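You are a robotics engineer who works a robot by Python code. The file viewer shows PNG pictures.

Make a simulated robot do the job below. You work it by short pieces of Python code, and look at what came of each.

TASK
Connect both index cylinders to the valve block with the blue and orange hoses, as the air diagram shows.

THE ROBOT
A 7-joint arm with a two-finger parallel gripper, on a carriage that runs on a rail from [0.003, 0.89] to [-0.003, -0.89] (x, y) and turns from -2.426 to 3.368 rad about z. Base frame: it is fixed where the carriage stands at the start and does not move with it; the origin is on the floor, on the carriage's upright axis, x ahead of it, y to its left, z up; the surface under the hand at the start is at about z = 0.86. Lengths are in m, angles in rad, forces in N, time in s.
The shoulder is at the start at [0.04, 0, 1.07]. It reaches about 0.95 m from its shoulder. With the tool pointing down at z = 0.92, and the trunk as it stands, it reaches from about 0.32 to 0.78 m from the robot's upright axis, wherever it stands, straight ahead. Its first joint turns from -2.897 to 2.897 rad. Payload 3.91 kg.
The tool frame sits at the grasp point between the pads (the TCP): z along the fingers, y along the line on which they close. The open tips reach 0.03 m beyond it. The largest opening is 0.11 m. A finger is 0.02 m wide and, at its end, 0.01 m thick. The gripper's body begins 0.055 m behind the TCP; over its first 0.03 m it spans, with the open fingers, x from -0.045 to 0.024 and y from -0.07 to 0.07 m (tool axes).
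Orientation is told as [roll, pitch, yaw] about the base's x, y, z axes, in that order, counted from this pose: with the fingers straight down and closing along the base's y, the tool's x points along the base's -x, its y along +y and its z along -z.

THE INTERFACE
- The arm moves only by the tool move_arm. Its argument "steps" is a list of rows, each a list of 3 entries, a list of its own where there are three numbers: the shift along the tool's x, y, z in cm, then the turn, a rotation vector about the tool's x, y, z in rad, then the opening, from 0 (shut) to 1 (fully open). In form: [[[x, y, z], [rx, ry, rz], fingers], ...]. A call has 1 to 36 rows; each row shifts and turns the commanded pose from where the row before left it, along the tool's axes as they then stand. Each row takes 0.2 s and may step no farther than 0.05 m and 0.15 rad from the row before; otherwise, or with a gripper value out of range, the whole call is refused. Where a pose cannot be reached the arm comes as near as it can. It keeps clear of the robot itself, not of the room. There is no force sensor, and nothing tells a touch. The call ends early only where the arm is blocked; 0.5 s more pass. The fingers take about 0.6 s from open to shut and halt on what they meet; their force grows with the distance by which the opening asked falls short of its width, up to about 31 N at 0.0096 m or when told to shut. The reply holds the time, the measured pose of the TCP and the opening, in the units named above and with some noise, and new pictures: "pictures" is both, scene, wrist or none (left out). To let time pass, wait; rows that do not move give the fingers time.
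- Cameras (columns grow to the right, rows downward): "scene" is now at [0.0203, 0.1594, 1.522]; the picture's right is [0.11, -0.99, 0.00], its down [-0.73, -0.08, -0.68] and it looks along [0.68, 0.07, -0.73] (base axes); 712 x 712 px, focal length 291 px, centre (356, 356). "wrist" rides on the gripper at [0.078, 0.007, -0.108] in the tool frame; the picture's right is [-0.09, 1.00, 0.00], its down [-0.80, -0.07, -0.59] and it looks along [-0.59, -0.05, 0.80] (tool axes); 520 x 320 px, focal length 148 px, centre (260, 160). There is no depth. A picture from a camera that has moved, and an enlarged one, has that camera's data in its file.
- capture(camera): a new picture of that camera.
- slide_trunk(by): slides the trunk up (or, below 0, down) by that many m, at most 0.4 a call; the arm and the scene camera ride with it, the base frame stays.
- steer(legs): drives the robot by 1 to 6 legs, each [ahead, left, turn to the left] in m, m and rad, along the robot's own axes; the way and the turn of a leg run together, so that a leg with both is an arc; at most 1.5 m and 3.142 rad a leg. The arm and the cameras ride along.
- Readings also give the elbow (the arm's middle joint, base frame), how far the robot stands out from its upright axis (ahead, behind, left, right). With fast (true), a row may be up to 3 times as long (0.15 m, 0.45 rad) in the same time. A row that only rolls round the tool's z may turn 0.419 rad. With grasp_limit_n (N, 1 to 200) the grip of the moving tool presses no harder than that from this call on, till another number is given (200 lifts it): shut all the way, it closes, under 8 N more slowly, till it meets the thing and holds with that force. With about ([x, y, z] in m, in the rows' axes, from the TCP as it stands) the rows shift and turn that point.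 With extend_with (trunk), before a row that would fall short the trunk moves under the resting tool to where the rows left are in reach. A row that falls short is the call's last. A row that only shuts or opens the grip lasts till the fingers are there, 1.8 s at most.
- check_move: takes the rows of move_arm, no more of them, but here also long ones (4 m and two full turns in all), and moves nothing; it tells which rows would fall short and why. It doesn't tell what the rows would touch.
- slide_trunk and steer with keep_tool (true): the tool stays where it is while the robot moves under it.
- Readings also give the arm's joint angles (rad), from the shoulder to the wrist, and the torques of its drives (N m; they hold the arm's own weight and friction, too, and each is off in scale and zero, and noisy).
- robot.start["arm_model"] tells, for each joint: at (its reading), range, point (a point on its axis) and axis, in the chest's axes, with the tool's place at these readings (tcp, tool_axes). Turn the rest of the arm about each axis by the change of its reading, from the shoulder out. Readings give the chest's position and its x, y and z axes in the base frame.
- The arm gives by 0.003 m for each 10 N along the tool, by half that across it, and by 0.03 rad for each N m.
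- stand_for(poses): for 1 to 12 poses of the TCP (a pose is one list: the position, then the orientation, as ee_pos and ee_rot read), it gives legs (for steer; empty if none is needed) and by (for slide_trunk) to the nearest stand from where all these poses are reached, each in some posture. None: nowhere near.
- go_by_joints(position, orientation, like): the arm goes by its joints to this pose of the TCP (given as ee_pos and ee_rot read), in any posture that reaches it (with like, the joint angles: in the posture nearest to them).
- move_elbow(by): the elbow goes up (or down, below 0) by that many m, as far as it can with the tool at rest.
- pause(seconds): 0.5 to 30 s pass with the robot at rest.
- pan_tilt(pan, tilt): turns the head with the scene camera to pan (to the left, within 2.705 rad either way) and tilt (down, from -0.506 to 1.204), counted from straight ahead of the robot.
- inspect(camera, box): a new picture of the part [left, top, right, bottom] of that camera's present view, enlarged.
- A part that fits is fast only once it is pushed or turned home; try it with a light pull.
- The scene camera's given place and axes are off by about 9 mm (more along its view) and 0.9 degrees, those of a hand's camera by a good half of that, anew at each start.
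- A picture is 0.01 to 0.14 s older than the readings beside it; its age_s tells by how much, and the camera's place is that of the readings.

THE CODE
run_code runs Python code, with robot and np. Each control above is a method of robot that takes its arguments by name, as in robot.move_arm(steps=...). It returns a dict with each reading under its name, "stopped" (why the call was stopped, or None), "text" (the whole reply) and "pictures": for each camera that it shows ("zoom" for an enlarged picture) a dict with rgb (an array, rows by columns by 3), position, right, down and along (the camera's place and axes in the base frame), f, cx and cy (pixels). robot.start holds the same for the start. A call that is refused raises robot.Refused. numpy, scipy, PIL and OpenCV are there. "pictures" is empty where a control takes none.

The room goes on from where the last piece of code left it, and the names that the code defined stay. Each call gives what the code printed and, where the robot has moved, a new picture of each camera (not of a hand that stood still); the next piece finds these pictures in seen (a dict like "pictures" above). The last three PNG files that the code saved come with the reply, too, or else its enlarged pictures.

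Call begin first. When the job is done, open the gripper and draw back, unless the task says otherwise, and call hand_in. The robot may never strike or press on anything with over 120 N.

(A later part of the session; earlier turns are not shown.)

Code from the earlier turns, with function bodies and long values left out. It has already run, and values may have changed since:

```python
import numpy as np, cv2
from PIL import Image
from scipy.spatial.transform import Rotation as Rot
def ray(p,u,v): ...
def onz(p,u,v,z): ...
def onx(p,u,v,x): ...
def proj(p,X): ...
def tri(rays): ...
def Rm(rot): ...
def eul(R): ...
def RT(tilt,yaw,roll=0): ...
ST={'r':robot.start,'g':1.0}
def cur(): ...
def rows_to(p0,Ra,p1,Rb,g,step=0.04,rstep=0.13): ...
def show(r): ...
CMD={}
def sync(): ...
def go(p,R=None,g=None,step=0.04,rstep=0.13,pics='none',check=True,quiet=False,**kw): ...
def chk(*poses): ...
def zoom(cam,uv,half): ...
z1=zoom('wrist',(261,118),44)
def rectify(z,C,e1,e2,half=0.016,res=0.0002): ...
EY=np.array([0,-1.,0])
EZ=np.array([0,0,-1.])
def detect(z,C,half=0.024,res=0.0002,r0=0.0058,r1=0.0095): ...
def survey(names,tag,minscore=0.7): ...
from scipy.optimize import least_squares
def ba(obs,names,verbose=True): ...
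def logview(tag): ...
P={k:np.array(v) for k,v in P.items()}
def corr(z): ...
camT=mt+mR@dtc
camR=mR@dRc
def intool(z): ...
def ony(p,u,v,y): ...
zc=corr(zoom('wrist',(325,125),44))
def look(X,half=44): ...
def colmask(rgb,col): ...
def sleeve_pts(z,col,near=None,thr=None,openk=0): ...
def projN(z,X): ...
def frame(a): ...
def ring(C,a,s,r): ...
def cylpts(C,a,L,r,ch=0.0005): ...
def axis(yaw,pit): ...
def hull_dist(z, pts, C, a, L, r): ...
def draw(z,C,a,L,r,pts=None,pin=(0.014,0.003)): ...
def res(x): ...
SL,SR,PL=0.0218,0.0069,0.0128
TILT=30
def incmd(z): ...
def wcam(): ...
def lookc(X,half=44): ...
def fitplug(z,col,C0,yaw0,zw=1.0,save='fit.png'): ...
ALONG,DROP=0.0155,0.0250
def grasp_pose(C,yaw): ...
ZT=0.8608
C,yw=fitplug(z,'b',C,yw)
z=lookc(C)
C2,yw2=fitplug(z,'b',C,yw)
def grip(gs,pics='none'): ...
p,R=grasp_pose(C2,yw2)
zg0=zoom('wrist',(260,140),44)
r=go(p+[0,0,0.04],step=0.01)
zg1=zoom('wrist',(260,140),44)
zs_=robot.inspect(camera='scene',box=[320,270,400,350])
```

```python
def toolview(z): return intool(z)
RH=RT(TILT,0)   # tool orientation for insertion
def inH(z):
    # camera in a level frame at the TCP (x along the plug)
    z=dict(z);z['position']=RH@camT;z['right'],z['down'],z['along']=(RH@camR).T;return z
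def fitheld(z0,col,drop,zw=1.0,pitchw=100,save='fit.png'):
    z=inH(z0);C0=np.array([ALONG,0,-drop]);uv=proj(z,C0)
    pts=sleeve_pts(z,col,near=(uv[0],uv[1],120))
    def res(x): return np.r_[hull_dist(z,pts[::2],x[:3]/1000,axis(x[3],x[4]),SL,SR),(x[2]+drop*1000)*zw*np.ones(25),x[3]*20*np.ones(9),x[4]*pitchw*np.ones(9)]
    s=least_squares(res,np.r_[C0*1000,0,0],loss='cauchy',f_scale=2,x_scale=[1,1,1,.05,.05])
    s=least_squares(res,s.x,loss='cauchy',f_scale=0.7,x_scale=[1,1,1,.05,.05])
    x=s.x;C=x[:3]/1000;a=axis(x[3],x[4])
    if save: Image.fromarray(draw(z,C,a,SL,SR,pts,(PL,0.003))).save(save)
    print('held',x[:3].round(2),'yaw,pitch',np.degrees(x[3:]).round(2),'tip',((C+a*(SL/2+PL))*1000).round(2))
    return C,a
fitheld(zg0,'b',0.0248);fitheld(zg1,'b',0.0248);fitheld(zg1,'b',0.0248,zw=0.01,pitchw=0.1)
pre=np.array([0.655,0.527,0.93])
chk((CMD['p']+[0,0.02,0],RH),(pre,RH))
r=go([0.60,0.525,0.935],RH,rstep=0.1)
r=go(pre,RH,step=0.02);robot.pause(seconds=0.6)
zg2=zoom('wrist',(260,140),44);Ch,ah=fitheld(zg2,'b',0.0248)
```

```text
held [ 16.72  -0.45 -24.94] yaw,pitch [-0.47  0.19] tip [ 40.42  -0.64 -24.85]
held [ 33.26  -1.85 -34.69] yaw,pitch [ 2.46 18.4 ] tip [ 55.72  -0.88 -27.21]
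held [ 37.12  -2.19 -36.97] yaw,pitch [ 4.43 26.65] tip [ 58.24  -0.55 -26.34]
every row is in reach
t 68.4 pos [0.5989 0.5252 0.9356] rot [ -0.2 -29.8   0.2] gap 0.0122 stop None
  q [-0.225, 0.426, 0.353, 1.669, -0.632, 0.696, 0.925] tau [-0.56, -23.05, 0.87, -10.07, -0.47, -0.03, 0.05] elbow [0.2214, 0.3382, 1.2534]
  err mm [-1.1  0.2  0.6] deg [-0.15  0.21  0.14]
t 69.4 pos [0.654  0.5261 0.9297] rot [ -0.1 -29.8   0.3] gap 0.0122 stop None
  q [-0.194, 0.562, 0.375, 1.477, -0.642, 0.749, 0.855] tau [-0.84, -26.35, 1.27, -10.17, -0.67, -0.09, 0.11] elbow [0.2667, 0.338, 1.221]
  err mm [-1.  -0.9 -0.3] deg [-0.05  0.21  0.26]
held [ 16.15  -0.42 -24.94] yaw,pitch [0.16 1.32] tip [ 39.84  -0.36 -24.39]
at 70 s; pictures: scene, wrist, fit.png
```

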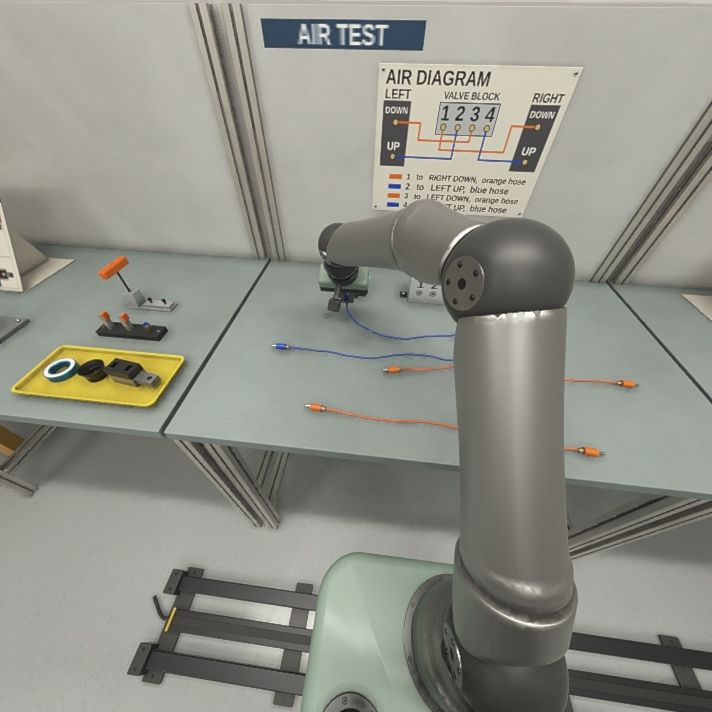

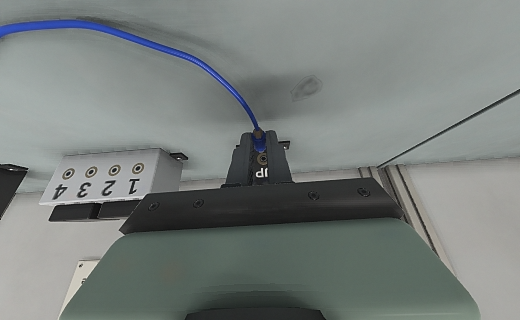

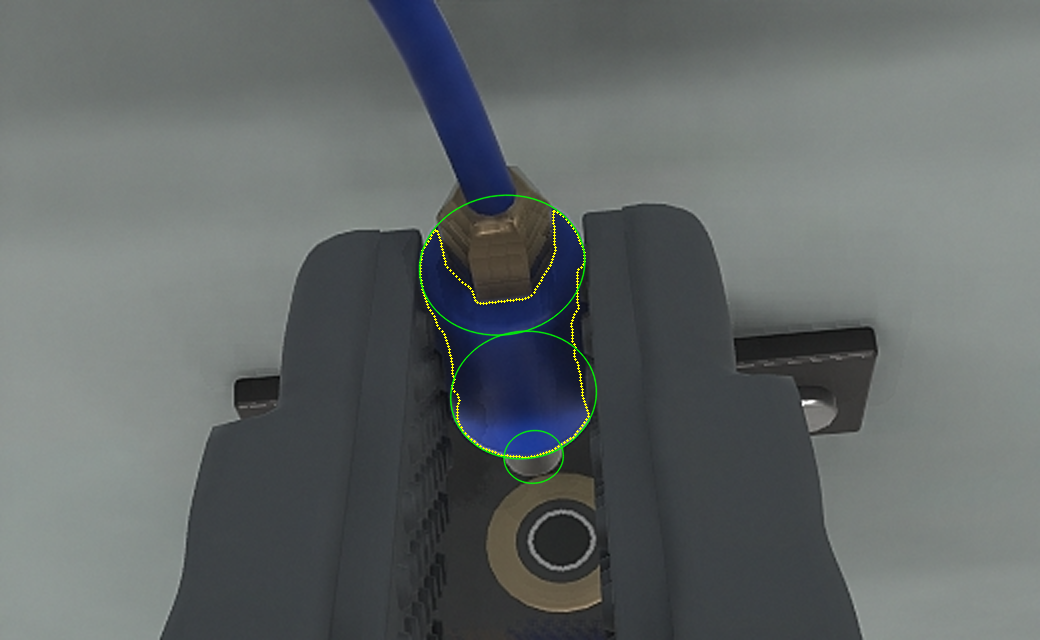

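```python
def portfit(z,C,half=0.012,res=0.0001,save=None):
    # fit brass ring (outer and inner edge) in the port plane, robust to covered parts
    im,g=rectify(z,C,EY,EZ,half+0.004,res)
    f=cv2.GaussianBlur(im.astype(np.float32),(0,0),1.5);ch=(f[...,0]-f[...,2])/(f.mean(2)+10)
    n=int(0.0098/res);gg=np.arange(-n,n+1)*res;rr=np.hypot(*np.meshgrid(gg,gg))
    T=((rr>0.0058)&(rr<0.0095)).astype(np.float32)-0.7*(rr<=0.0055)
    m=cv2.matchTemplate(np.clip(ch,0,0.3),T.astype(np.float32),cv2.TM_CCORR);_,s,_,(i,j)=cv2.minMaxLoc(m)
    c=np.array([i+n,j+n],float)
    from scipy.ndimage import map_coordinates
    for it in range(2):
        E=[];rs=np.arange(35,120,0.5)
        for t in np.linspace(0,2*np.pi,120,endpoint=False):
            d=np.array([np.cos(t),np.sin(t)]);v=map_coordinates(ch,[c[1]+rs*d[1],c[0]+rs*d[0]],order=1)
            gr=np.gradient(v)
            for k,(lo,hi,sg) in enumerate([(48,68,1),(85,105,-1)]):
                sel=(rs>lo)&(rs<hi);q=np.argmax(sg*gr[sel]);rq=rs[sel][q]
                if sg*gr[sel][q]>0.008 and v[np.argmin(abs(rs-(rq+sg*6)))]>0.15: E.append((*(c+rq*d),k))
        E=np.array(E)
        fres=lambda x:np.r_[np.hypot(E[:,0]-x[0],E[:,1]-x[1])-np.where(E[:,2]==0,x[2]*x[3],x[2]),(x[3]-0.6)*100]
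        s=least_squares(fres,[*c,94,0.6],loss='cauchy',f_scale=1.0);c=s.x[:2]
    X=C+(g[0]+c[0]*res)*EY+(g[0]+c[1]*res)*EZ
    nin=(abs(fres(s.x))<1.5).sum()
    if save:
        im=im.copy()
        for r_ in (s.x[2],s.x[2]*s.x[3]): cv2.circle(im,tuple(np.round(c*16).astype(int)),int(r_*16),(0,255,0),1,cv2.LINE_AA,4)
        Image.fromarray(im).resize((640,640)).save(save)
    return X,s.x[2]*res,s.x[3],nin
z=incmd(zg2)
print(onx(z,280.5,270,0.7347))
print(portfit(z,P['LU'],save='port.png'))
for n in '1234':
    zz=lookc(P[n]);print(n,portfit(zz,P[n]),zz['dpos'])
print([portfit(corr(z1),P[n]) for n in '1234'])
print(portfit(zc,P['LU']))
```

```text
[0.7347 0.5276 0.8975]
(array([0.7347, 0.5277, 0.8976]), np.float64(0.009605558061856877), np.float64(0.5669787687197442), np.int64(167))
1 (array([0.7347, 0.3351, 0.8968]), np.float64(0.00927951782377123), np.float64(0.6362076501398948), np.int64(228)) [ 0.0001 -0.001  -0.0007]
2 (array([0.7347, 0.2969, 0.8966]), np.float64(0.009286909893803624), np.float64(0.6372654386784216), np.int64(205)) [ 0.0001 -0.001  -0.0007]
3 (array([0.7347, 0.2586, 0.8965]), np.float64(0.009306281499107633), np.float64(0.6333386750820029), np.int64(201)) [ 0.0001 -0.001  -0.0007]
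4 (array([0.7347, 0.2202, 0.8963]), np.float64(0.009308107763717814), np.float64(0.635588174146969), np.int64(166)) [ 0.0001 -0.001  -0.0007]
[(array([0.7347, 0.3348, 0.8964]), np.float64(0.009207059731408325), np.float64(0.6457271269512658), np.int64(235)), (array([0.7347, 0.2969, 0.8964]), np.float64(0.009204785756110232), np.float64(0.6457172509226385), np.int64(233)), (array([0.7347, 0.259 , 0.8965]), np.float64(0.00920090327137024), np.float64(0.6461522923945512), np.int64(235)), (array([0.7347, 0.2211, 0.8965]), np.float64(0.009199239980777717), np.float64(0.6466819809609009), np.int64(232))]
(array([0.7347, 0.5254, 0.8967]), np.float64(0.009703670172267604), np.float64(0.5518469756669577), np.int64(221))
at 70 s; pictures: port.png
```

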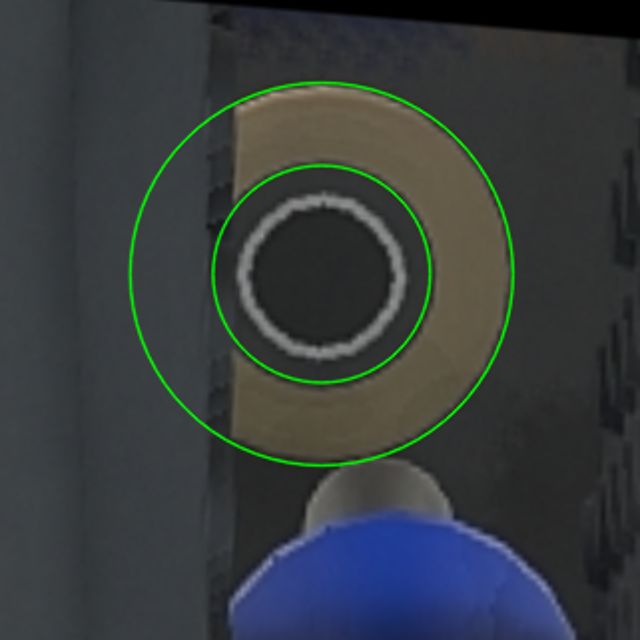

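```python
TIP=np.array([0.040,-0.0004,-0.0248])
def overlay(z0,port,tip,save='ov.png',a=np.array([1.,0,0])):
    z=incmd(z0);Rl=CMD['R']@RH.T;T=CMD['p']+Rl@tip;aw=Rl@a
    im=cv2.resize(z['rgb'],None,fx=2,fy=2,interpolation=cv2.INTER_CUBIC)
    im=np.clip(255*(im/255.)**0.7,0,255).astype(np.uint8)
    def pl(X,c): cv2.polylines(im,[np.round((projN(z,X)*2-0.5)*16).astype(np.int32)],True,c,1,cv2.LINE_AA,4)
    ex=np.array([1.,0,0])
    pl(ring(port,ex,0,0.0094),(0,255,0));pl(ring(port,ex,0,0.0036),(0,255,0))
    pl(ring(T,aw,-0.001,0.003),(255,0,0));pl(ring(T,aw,-PL,SR),(255,255,0))
    Image.fromarray(im).save(save)
port=np.array([0.7347,0.5277,0.8975])
r=go(port-TIP-[0.015,0,0],step=0.01)
r=go(port-TIP-[0.005,0,0],step=0.004);robot.pause(seconds=0.6)
z0=zoom('wrist',(260,145),44);print(portfit(incmd(z0),port,save='port.png'));overlay(z0,port,TIP)
for n in '14':
    zz=lookc(P[n]);print(n,portfit(zz,P[n]),zz['dpos'])
```

```text
t 70.9 pos [0.6801 0.5282 0.9232] rot [ -0.2 -29.7   0.3] gap 0.0122 stop None
  q [-0.195, 0.632, 0.37, 1.382, -0.641, 0.771, 0.822] tau [-0.7, -28.29, 1.03, -10.27, -0.69, -0.11, 0.14] elbow [0.286, 0.3441, 1.2033]
  err mm [0.4 0.1 0.9] deg [-0.15  0.26  0.2 ]
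t 72.0 pos [0.6895 0.529  0.9223] rot [ -0.2 -29.9   0.5] gap 0.0122 stop None
  q [-0.197, 0.654, 0.37, 1.344, -0.639, 0.784, 0.806] tau [-0.88, -28.58, 1.65, -9.92, -0.59, -0.05, 0.12] elbow [0.2923, 0.3417, 1.1998]
  err mm [-0.2  0.9  0. ] deg [-0.2   0.15  0.34]
(array([0.7347, 0.5265, 0.8976]), np.float64(0.009643430095561104), np.float64(0.5673178833736123), np.int64(122))
1 (array([0.7347, 0.3344, 0.8967]), np.float64(0.009263397549821703), np.float64(0.6338263842981978), np.int64(200)) [-0.0003 -0.0003  0.0004]
4 (array([0.7347, 0.2195, 0.8963]), np.float64(0.00932511126475818), np.float64(0.6242649570090419), np.int64(175)) [-0.0003 -0.0003  0.0004]
at 73 s; pictures: scene, wrist, port.png, ov.png
```

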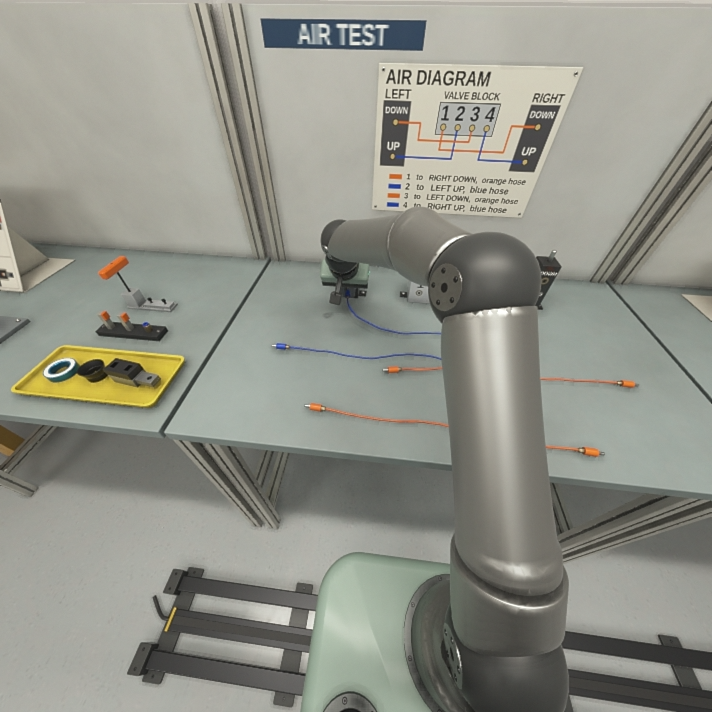

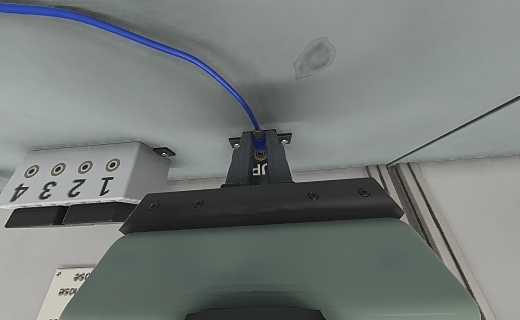

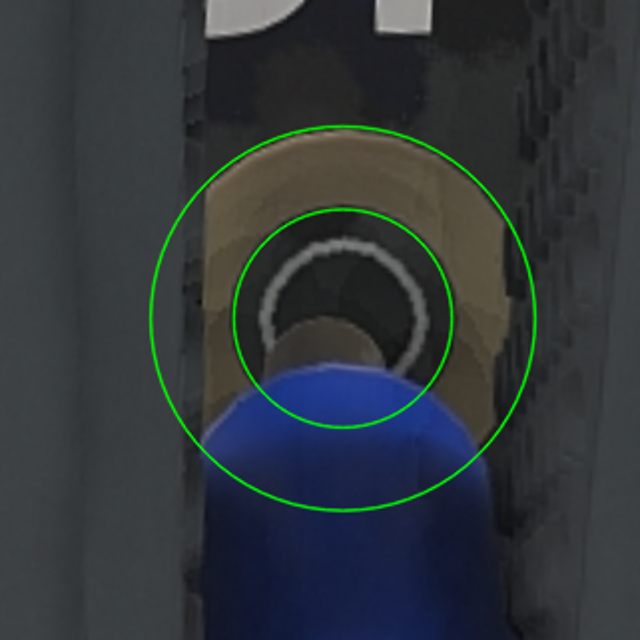

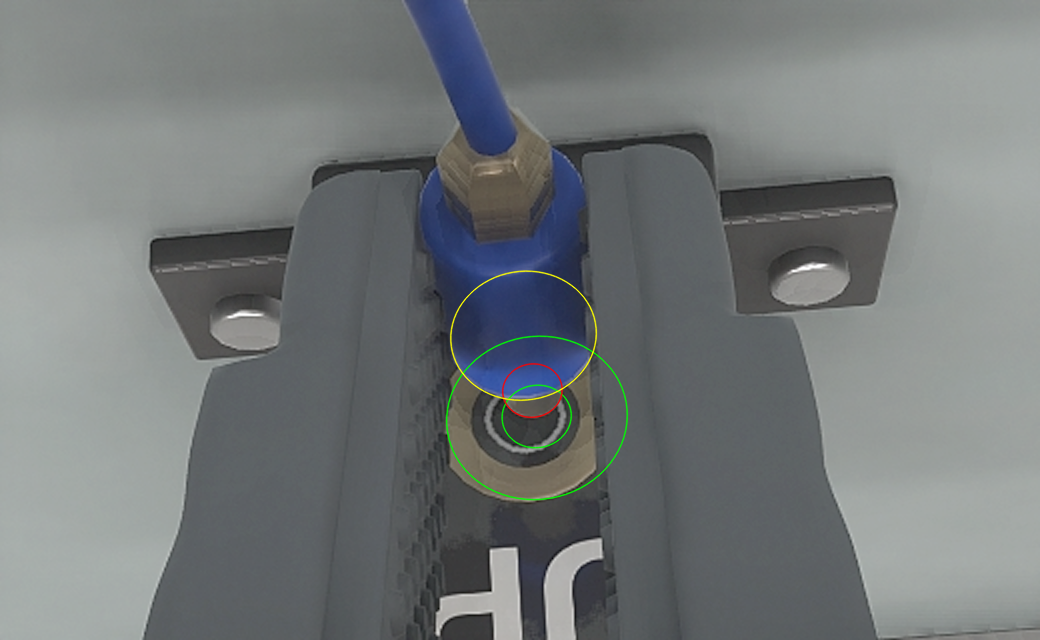

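```python
def measure(port,tip,quiet=False):
    robot.pause(seconds=0.5)
    z0=zoom('wrist',(260,145),44);X,ro,ri,n=portfit(incmd(z0),port,save='port.png');overlay(z0,port,tip)
    T=CMD['p']+CMD['R']@RH.T@tip
    print('port-tip mm',((X-T)*1000).round(2),'port',X,'r',round(ro*1000,2),n,'cam-cmd',((corr(z0)['position']-incmd(z0)['position'])*1000).round(1))
    return X,z0
port=np.array([0.7347,0.5265,0.8976])
r=go(port-TIP-[0.002,0,0],step=0.003)
X,z0=measure(port,TIP)
```

```text
t 73.3 pos [0.6937 0.5276 0.9232] rot [ -0.1 -29.7   0.4] gap 0.0122 stop None
  q [-0.192, 0.66, 0.372, 1.33, -0.635, 0.789, 0.798] tau [-0.7, -28.34, 1.55, -10.77, -0.54, -0.1, 0.06] elbow [0.2947, 0.3428, 1.1987]
  err mm [1.  0.7 0.8] deg [-0.05  0.32  0.37]
port-tip mm [ 2.    0.75 -0.95] port [0.7347 0.5272 0.8966] r 9.64 94 cam-cmd [ 0.2 -0.5 -0.1]
at 74 s; pictures: scene, wrist, port.png, ov.png
```

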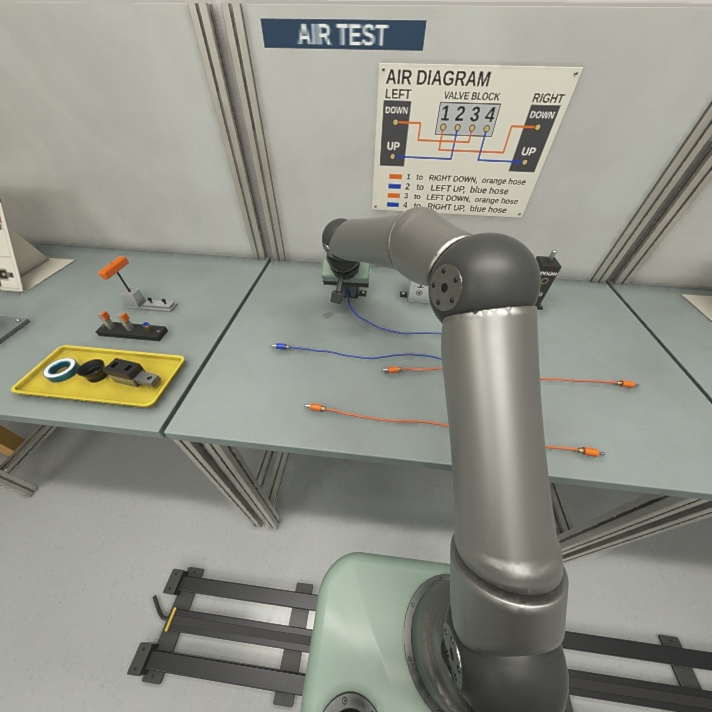

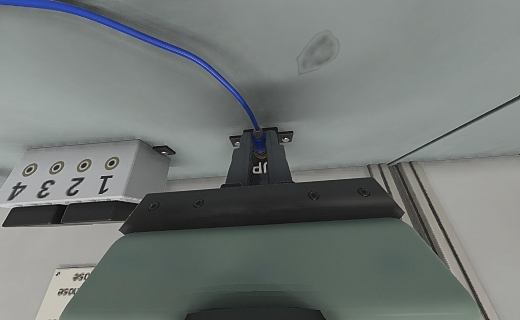

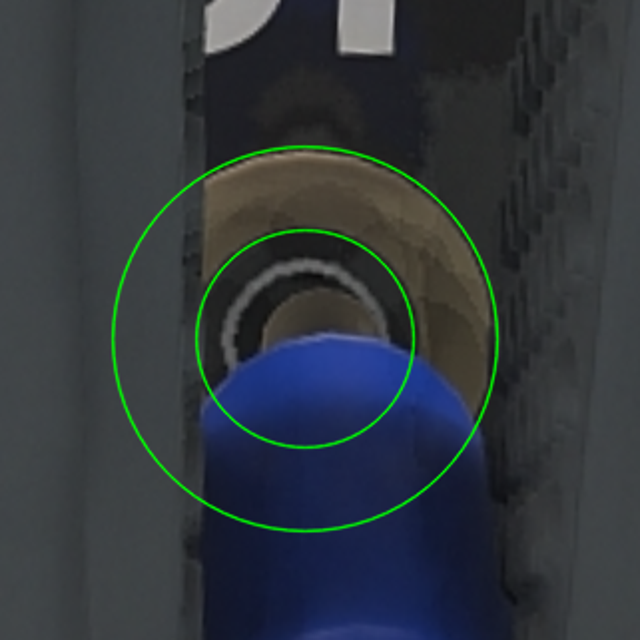

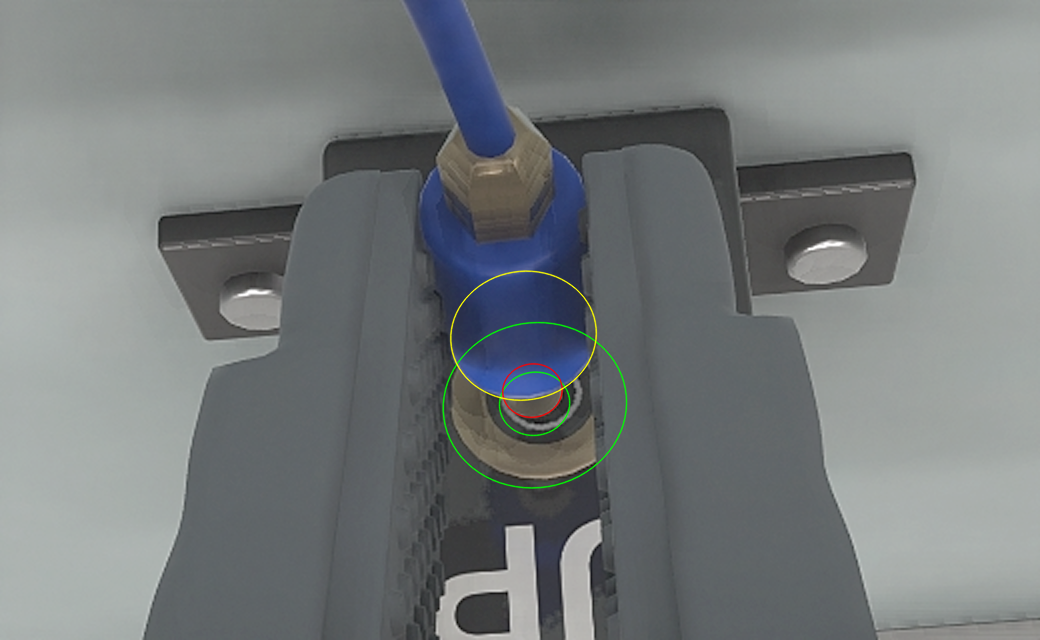

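```python
port=np.array([0.7347,0.5269,0.8971])
r=go(port-TIP-[0.001,0,0],step=0.002)
X,z0=measure(port,TIP)
r=go(port-TIP+[0.004,0,0],step=0.0012)
robot.pause(seconds=0.5)
z0=zoom('wrist',(260,145),44);overlay(z0,port,TIP);print((corr(z0)['position']-incmd(z0)['position'])*1000)
for n in '14':
    zz=lookc(P[n]);print(n,portfit(zz,P[n]))
```

```text
t 74.3 pos [0.6921 0.5282 0.9207] rot [ -0.2 -29.8   0.5] gap 0.0122 stop None
  q [-0.195, 0.665, 0.37, 1.326, -0.637, 0.789, 0.798] tau [-0.44, -28.36, 1.87, -10.89, -0.55, -0.01, 0.02] elbow [0.2923, 0.3435, 1.1988]
  err mm [-1.6  0.9 -1.2] deg [-0.15  0.21  0.37]
port-tip mm [ 1.   -0.37  0.06] port [0.7347 0.5265 0.8972] r 9.68 105 cam-cmd [-0.7 -0.4 -0.3]
t 76.0 pos [0.6974 0.5281 0.9222] rot [ -0.2 -29.7   0.4] gap 0.0122 stop None
  q [-0.195, 0.675, 0.372, 1.306, -0.634, 0.798, 0.789] tau [-0.85, -27.89, 1.54, -10.72, -0.49, -0.01, -0.01] elbow [0.2984, 0.3457, 1.196]
  err mm [-1.3  0.8  0.3] deg [-0.15  0.32  0.32]
[-1.2079  1.652   0.6301]
1 (array([0.7347, 0.3348, 0.896 ]), np.float64(0.009235421251651357), np.float64(0.6333131954488691), np.int64(181))
4 (array([0.7347, 0.2202, 0.8955]), np.float64(0.009288222123487145), np.float64(0.6236634512690529), np.int64(169))
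at 77 s; pictures: scene, wrist, port.png, ov.png
```

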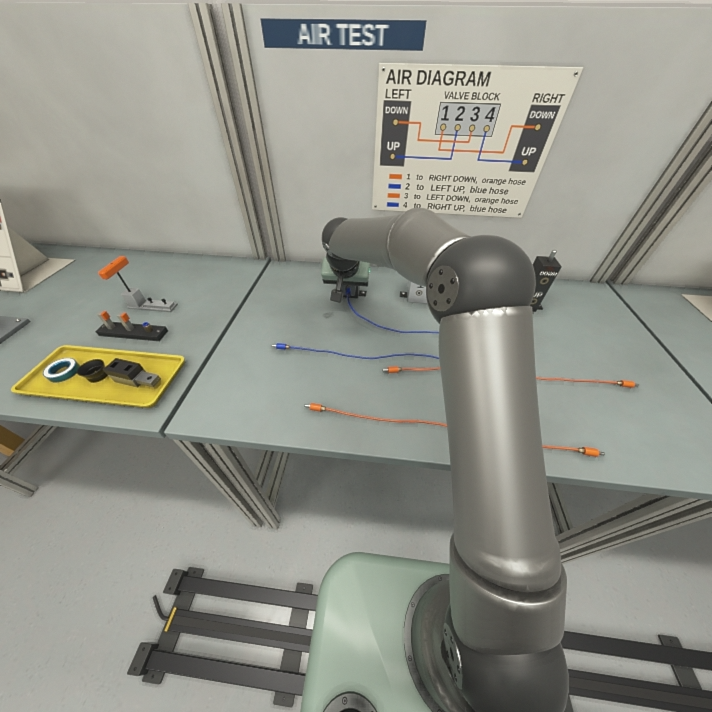

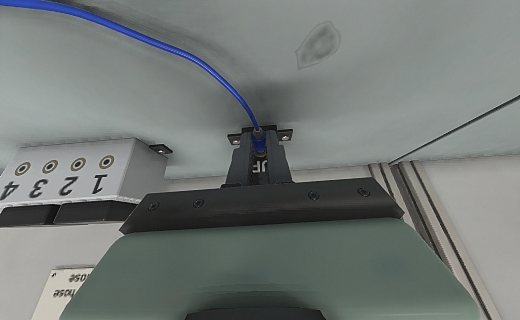

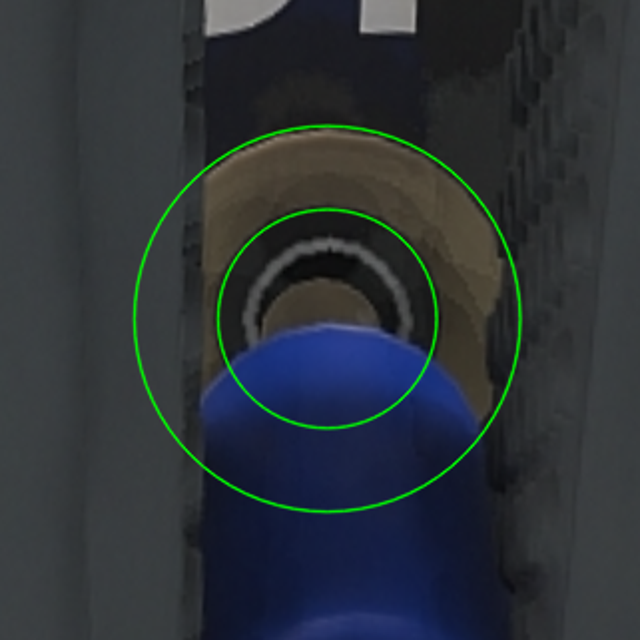

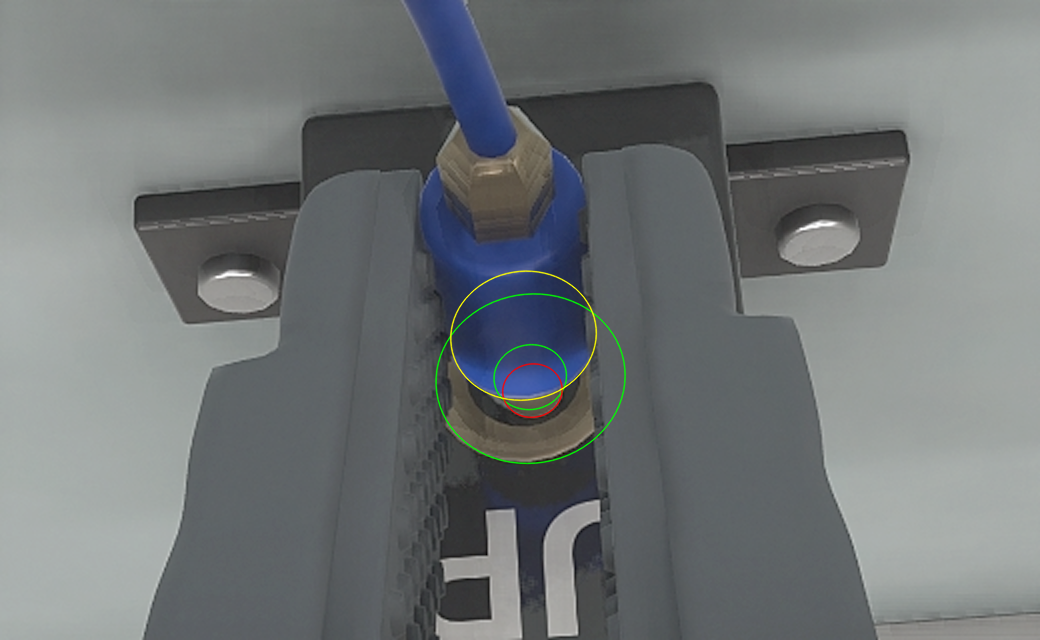

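```python
AM=robot.start['arm_model']
def jac(r):
    q=np.array(r['joint angles']);Rr=np.eye(3);t=np.zeros(3);ax=[];pt=[]
    for i in range(7):
        a=Rr@np.array(AM['axis'][i]);p=Rr@np.array(AM['point'][i])+t;ax.append(a);pt.append(p)
        Q=Rot.from_rotvec(a/np.linalg.norm(a)*(q[i]-AM['at'][i])).as_matrix();Rr=Q@Rr;t=Q@(t-p)+p
    tcp=Rr@np.array(AM['tcp'])+t+Rr@np.array(AM['tool_axes'][2])*0.03
    return np.array([np.cross(a,tcp-p) for a,p in zip(ax,pt)])
def tau(n=3):
    T=[]
    for i in range(n):
        r=robot.pause(seconds=0.5);T.append(r['joint torques'])
    ST['r']=r;return np.mean(T,0)
WT=1/np.array([.35,.6,.35,.4,.12,.12,.08])
def force(t,t0): return np.linalg.lstsq(jac(ST['r'])*WT[:,None],(t-t0)*WT,rcond=None)[0]
def push(port,tip,depths,t0,fmax=25):
    for d in depths:
        go(port-tip+[d/1000,0,0],step=0.001,quiet=True)
        t=tau(2);F=force(t,t0);w=corr(robot.capture(camera='wrist')['pictures']['wrist'])
        print('d',d,'F',F.round(1),'ee-cmd',((cur()[0]-CMD['p'])*1000).round(1),'cam-cmd',((w['position']-wcam()['position'])*1000).round(1),'gap',ST['r']['finger_gap'])
        if F[0]>fmax: break
    return d
t0=tau(4)
push(port,TIP,[6,8,10,12,14],t0,15)
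z0=zoom('wrist',(260,145),44);overlay(z0,port,TIP)
```

```text
d 6 F [6.1 0.6 1.1] ee-cmd [-2.2  0.7  0.6] cam-cmd [-2.  -0.8  0.8] gap 0.0122
d 8 F [11.6  0.4  1.3] ee-cmd [-3.9  0.7  0.6] cam-cmd [-2.8 -1.1  0.6] gap 0.0122
d 10 F [13.8  0.6  0.8] ee-cmd [-5.8  0.8  0.5] cam-cmd [-5.2 -0.9  2.3] gap 0.0122
d 12 F [ 3.5 -0.7  6.5] ee-cmd [-2.2 -0.1 -1.5] cam-cmd [-0.7 -0.1  0.4] gap 0.0122
d 14 F [ 7.3 -1.3  5.8] ee-cmd [-3.6  1.1 -0.9] cam-cmd [-2.2 -0.7  0.3] gap 0.0122
at 88 s; pictures: scene, wrist, ov.png
```

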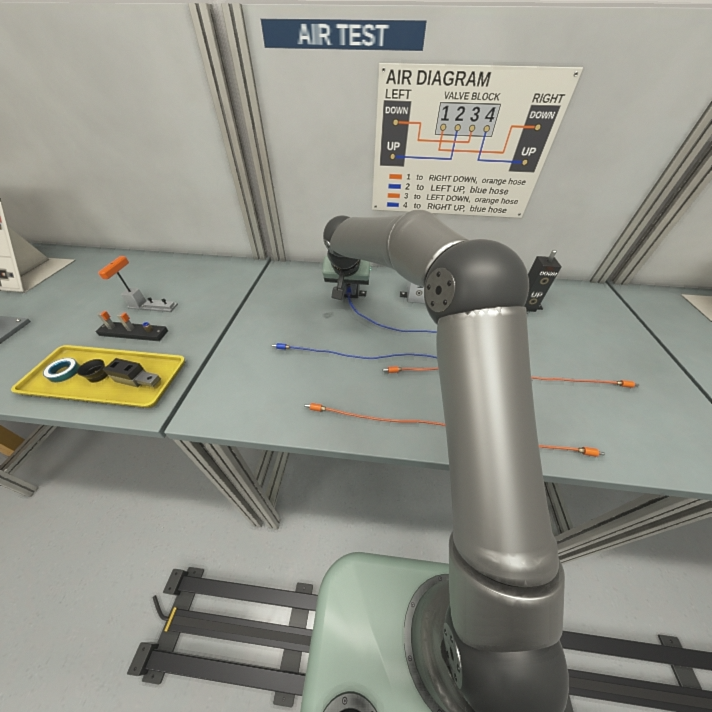

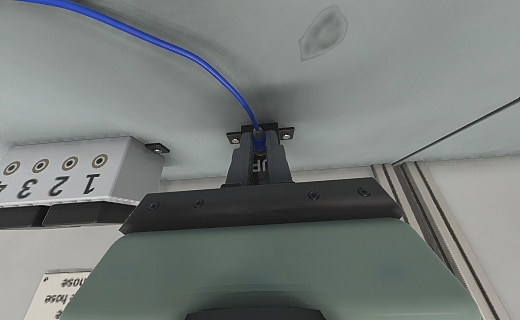

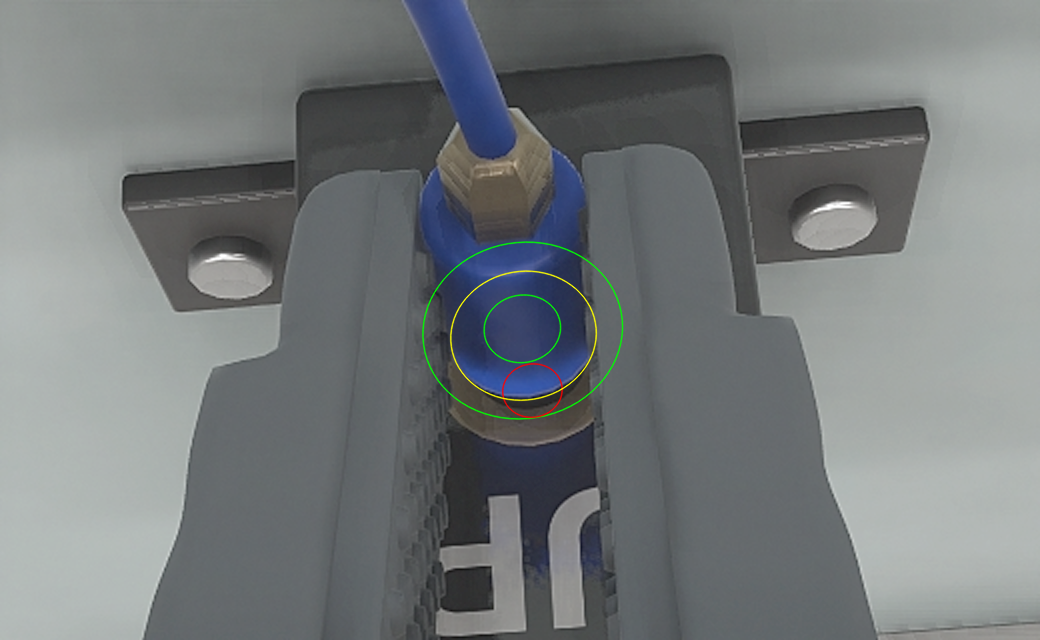

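```python
port2=port-[0,0,0.0007]
push(port2,TIP,[15.5,17,18.5],t0,18)
za=zoom('wrist',(260,145),44)
push(port2,TIP,[13,10,8,7],t0,50)
zb_=zoom('wrist',(260,145),44)
```

```text
d 15.5 F [ 9.  -0.7  5.8] ee-cmd [-2.9 -1.   0.4] cam-cmd [-2.9 -0.4  0.7] gap 0.0122
d 17 F [10.3  0.1  4.1] ee-cmd [-3.6  0.5 -0.7] cam-cmd [-4.3  1.1  0.9] gap 0.0122
d 18.5 F [10.   1.8  3.3] ee-cmd [-3.1  0.8 -1.4] cam-cmd [-2.8  0.5  0.2] gap 0.0122
d 13 F [-5.1 -1.7  5.7] ee-cmd [ 2.1  0.6 -1.8] cam-cmd [ 2.3 -0.1 -1.8] gap 0.0122
d 10 F [-10.5  -2.9   4.1] ee-cmd [ 3.2  0.1 -2.1] cam-cmd [ 2.5 -0.2 -1.4] gap 0.0122
d 8 F [-3.4 -2.1  4.2] ee-cmd [ 0.4  0.  -0.6] cam-cmd [ 1.3  0.8 -0.6] gap 0.0122
d 7 F [-0.8 -0.9  7. ] ee-cmd [-0.7  0.2 -0.8] cam-cmd [-1.2  0.7 -0.1] gap 0.0122
at 100 s; pictures: scene, wrist, 315_zoom.png, 332_zoom.png
```

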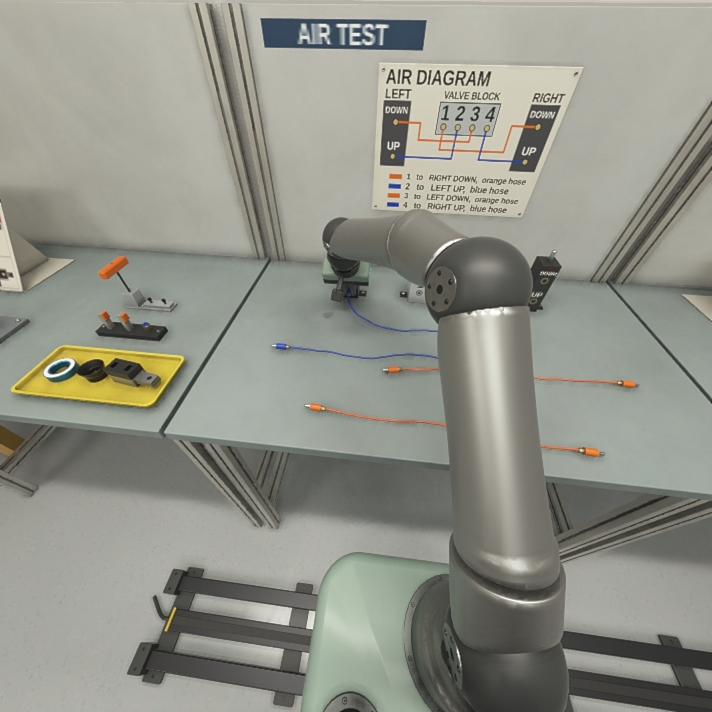

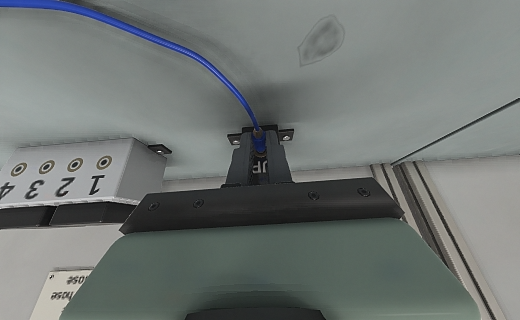

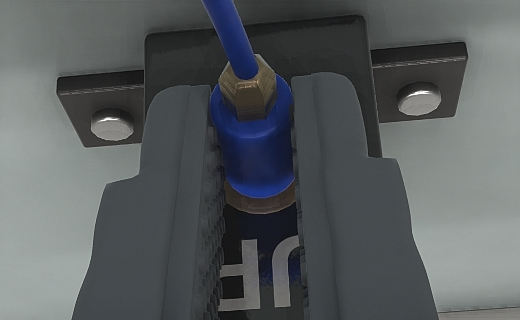

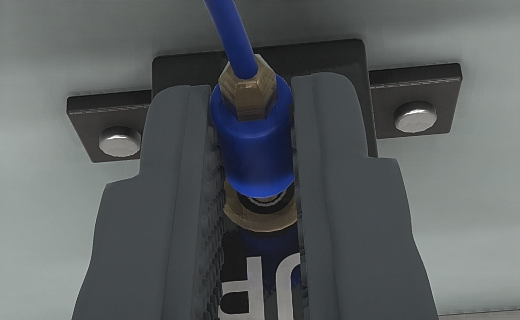

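```python
port2=port-[0,0,0.0018]
push(port2,TIP,[7,10,13,16,18,20,21.5,23],t0,20)
za=zoom('wrist',(260,145),44)
```

```text
d 7 F [ 0.6 -0.2  4.5] ee-cmd [-1.   0.7  0.4] cam-cmd [-2.3  0.1  0.5] gap 0.0122
d 10 F [3.6 0.8 2.1] ee-cmd [-3.4  0.5  0.7] cam-cmd [-3.1  0.6  0.7] gap 0.0122
d 13 F [5.2 1.  2.3] ee-cmd [-2.8  1.1  0.4] cam-cmd [-2.3  0.4  0.7] gap 0.0122
d 16 F [8.7 1.7 3.6] ee-cmd [-4.5 -0.1 -0.7] cam-cmd [-5.3  0.2  2.4] gap 0.0122
d 18 F [12.   1.   3.5] ee-cmd [-5.5  0.2  0.8] cam-cmd [-4.9  1.1  1.9] gap 0.0122
d 20 F [9.5 1.  3.4] ee-cmd [-4.7  0.  -0.8] cam-cmd [-3.7  1.   1.3] gap 0.0122
d 21.5 F [9.7 0.4 3.1] ee-cmd [-4.1  1.  -0.5] cam-cmd [-3.9  1.1  1.3] gap 0.0122
d 23 F [13.9  1.3  3.2] ee-cmd [-5.5  1.1 -0.4] cam-cmd [-5.5  2.   1.4] gap 0.0122
at 115 s; pictures: scene, wrist, 366_zoom.png
```

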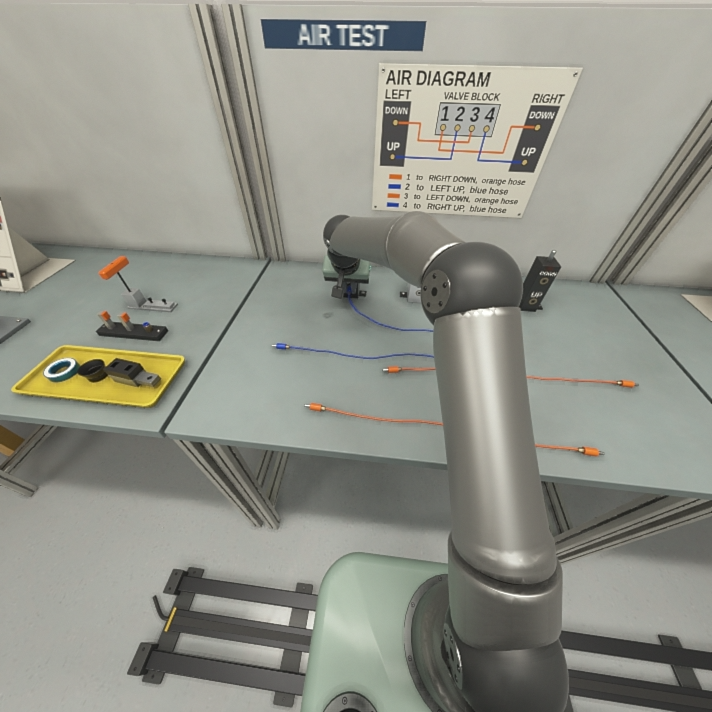

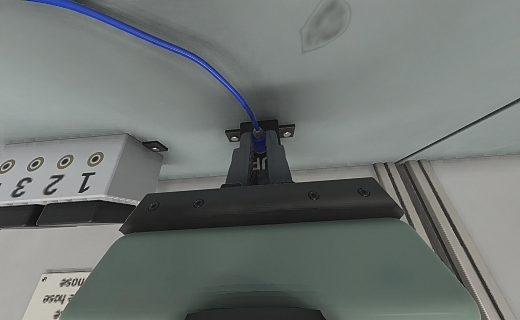

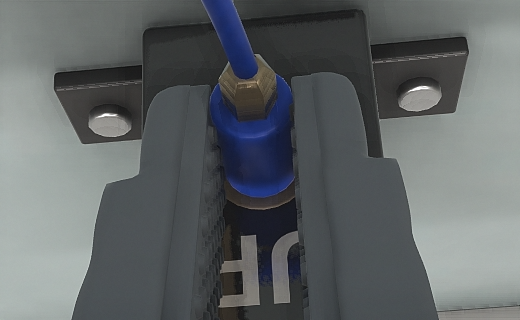

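```python
port2=port-[0,0,0.0023]
push(port2,TIP,[24.5,26,27.5],t0,21)
za=zoom('wrist',(260,145),44)
push(port2,TIP,[22,18,16,15],t0,50)
zb_=zoom('wrist',(260,145),44)
```

```text
d 24.5 F [19.4  2.6  1.6] ee-cmd [-6.9  1.2  0.2] cam-cmd [-7.   0.2  2.5] gap 0.0122
d 26 F [21.8  3.2  1.9] ee-cmd [-8.3  1.2  0.2] cam-cmd [-8.1  0.1  2.2] gap 0.0122
d 22 F [11.4  0.6  3. ] ee-cmd [-4.5  1.1 -0. ] cam-cmd [-4.3 -0.2  0.7] gap 0.0122
d 18 F [3.5 0.8 0.7] ee-cmd [-0.7  1.1 -0.4] cam-cmd [-1.3  0.7 -0.7] gap 0.0122
d 16 F [-2.2  1.4  1.6] ee-cmd [ 1.2  1.1 -0.5] cam-cmd [ 1.   0.1 -0.7] gap 0.0122
d 15 F [-4.8  0.8  1.7] ee-cmd [ 1.6  0.8 -0.3] cam-cmd [ 1.7  0.  -1. ] gap 0.0122
at 125 s; pictures: scene, wrist, 376_zoom.png, 393_zoom.png
```

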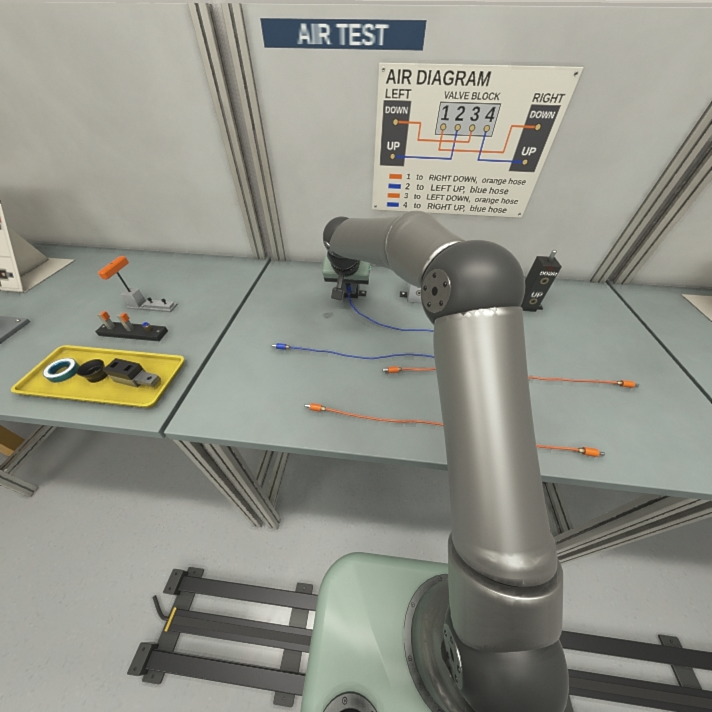

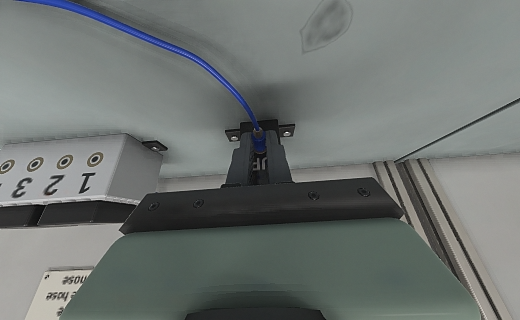

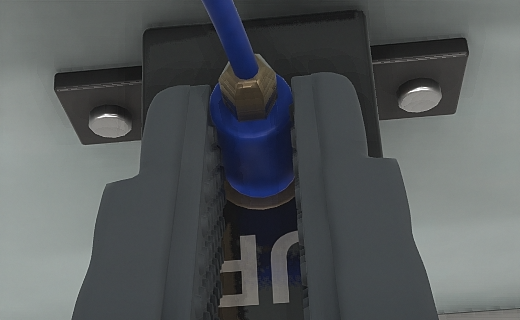

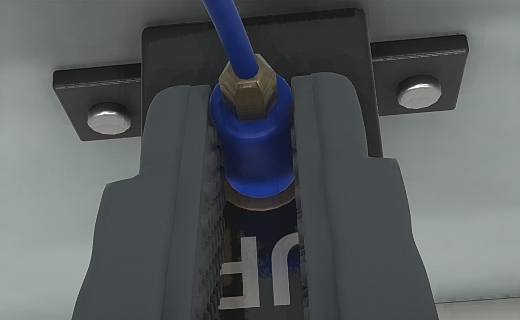

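```python
push(port2,TIP,[13.5,12,11],t0,50)
zb_=zoom('wrist',(260,145),44)
```

```text
d 13.5 F [-10.4  -0.6   0.9] ee-cmd [ 0.7  0.3 -0.5] cam-cmd [ 2.3  0.4 -0.4] gap 0.0122
d 12 F [-10.4  -0.7   1. ] ee-cmd [ 2.2  0.3 -0.5] cam-cmd [ 3.8  0.4 -0.3] gap 0.0122
d 11 F [-10.3  -1.7   0.6] ee-cmd [ 2.9 -0.7  0.1] cam-cmd [ 2.6 -1.1 -1.5] gap 0.0122
at 130 s; pictures: scene, wrist, 407_zoom.png
```

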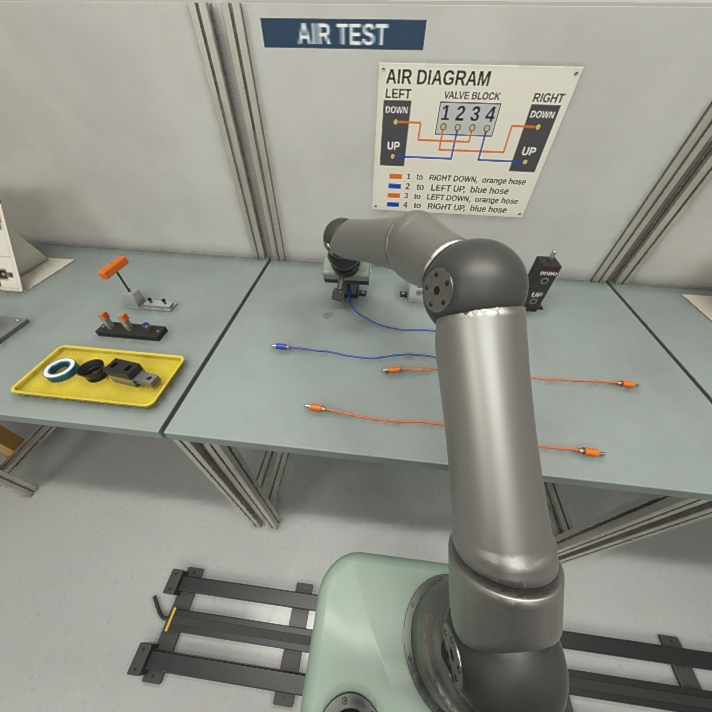

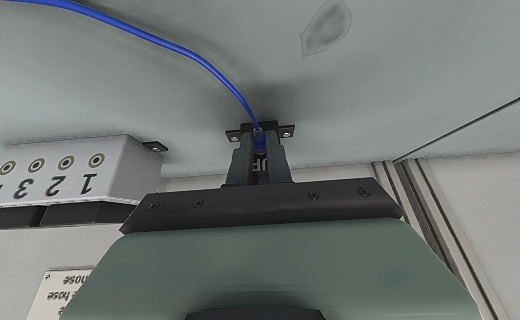

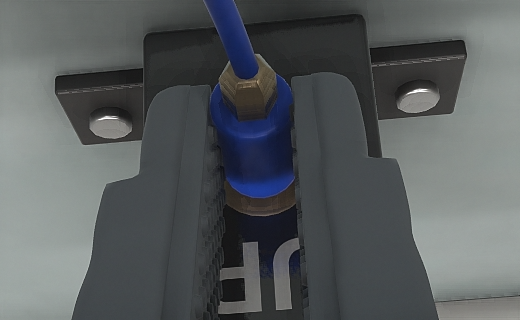

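```python
push(port2,TIP,[18,22,25,27,29,31],t0,33)
za=zoom('wrist',(260,145),44)
push(port2,TIP,[25,20,18.5],t0,50)
zb_=zoom('wrist',(260,145),44)
```

```text
d 18 F [7.4 0.6 1.2] ee-cmd [-3.1  1.2  0.4] cam-cmd [-4.   1.6  1.5] gap 0.0122
d 22 F [10.   1.1  1.3] ee-cmd [-5.7  0.5  0.8] cam-cmd [-5.2  0.1  1.7] gap 0.0122
d 25 F [18.   3.1  0.3] ee-cmd [-8.4  0.6  0.9] cam-cmd [-6.6  2.4  2. ] gap 0.0122
d 27 F [25.2  2.9  3. ] ee-cmd [-9.7  1.2  1. ] cam-cmd [-8.2  2.2  3.6] gap 0.012
d 29 F [27.   4.7  6. ] ee-cmd [-10.6   2.2  -0.5] cam-cmd [-8.9  1.7  3.4] gap 0.0121
d 31 F [30.   5.2  5.9] ee-cmd [-11.8   1.1   1. ] cam-cmd [-10.3   2.6   4.4] gap 0.0124
d 25 F [15.2  3.9  1.8] ee-cmd [-6.2  1.   0.6] cam-cmd [-4.6  0.7  3.5] gap 0.0124
d 20 F [2.6 0.5 3.3] ee-cmd [-2.1  1.4  0.1] cam-cmd [-1.2  1.   0.9] gap 0.0124
d 18.5 F [-0.3 -0.3  4.7] ee-cmd [-0.7  1.4  0.1] cam-cmd [0.3 1.8 0. ] gap 0.0124
at 149 s; pictures: scene, wrist, 433_zoom.png, 446_zoom.png
```

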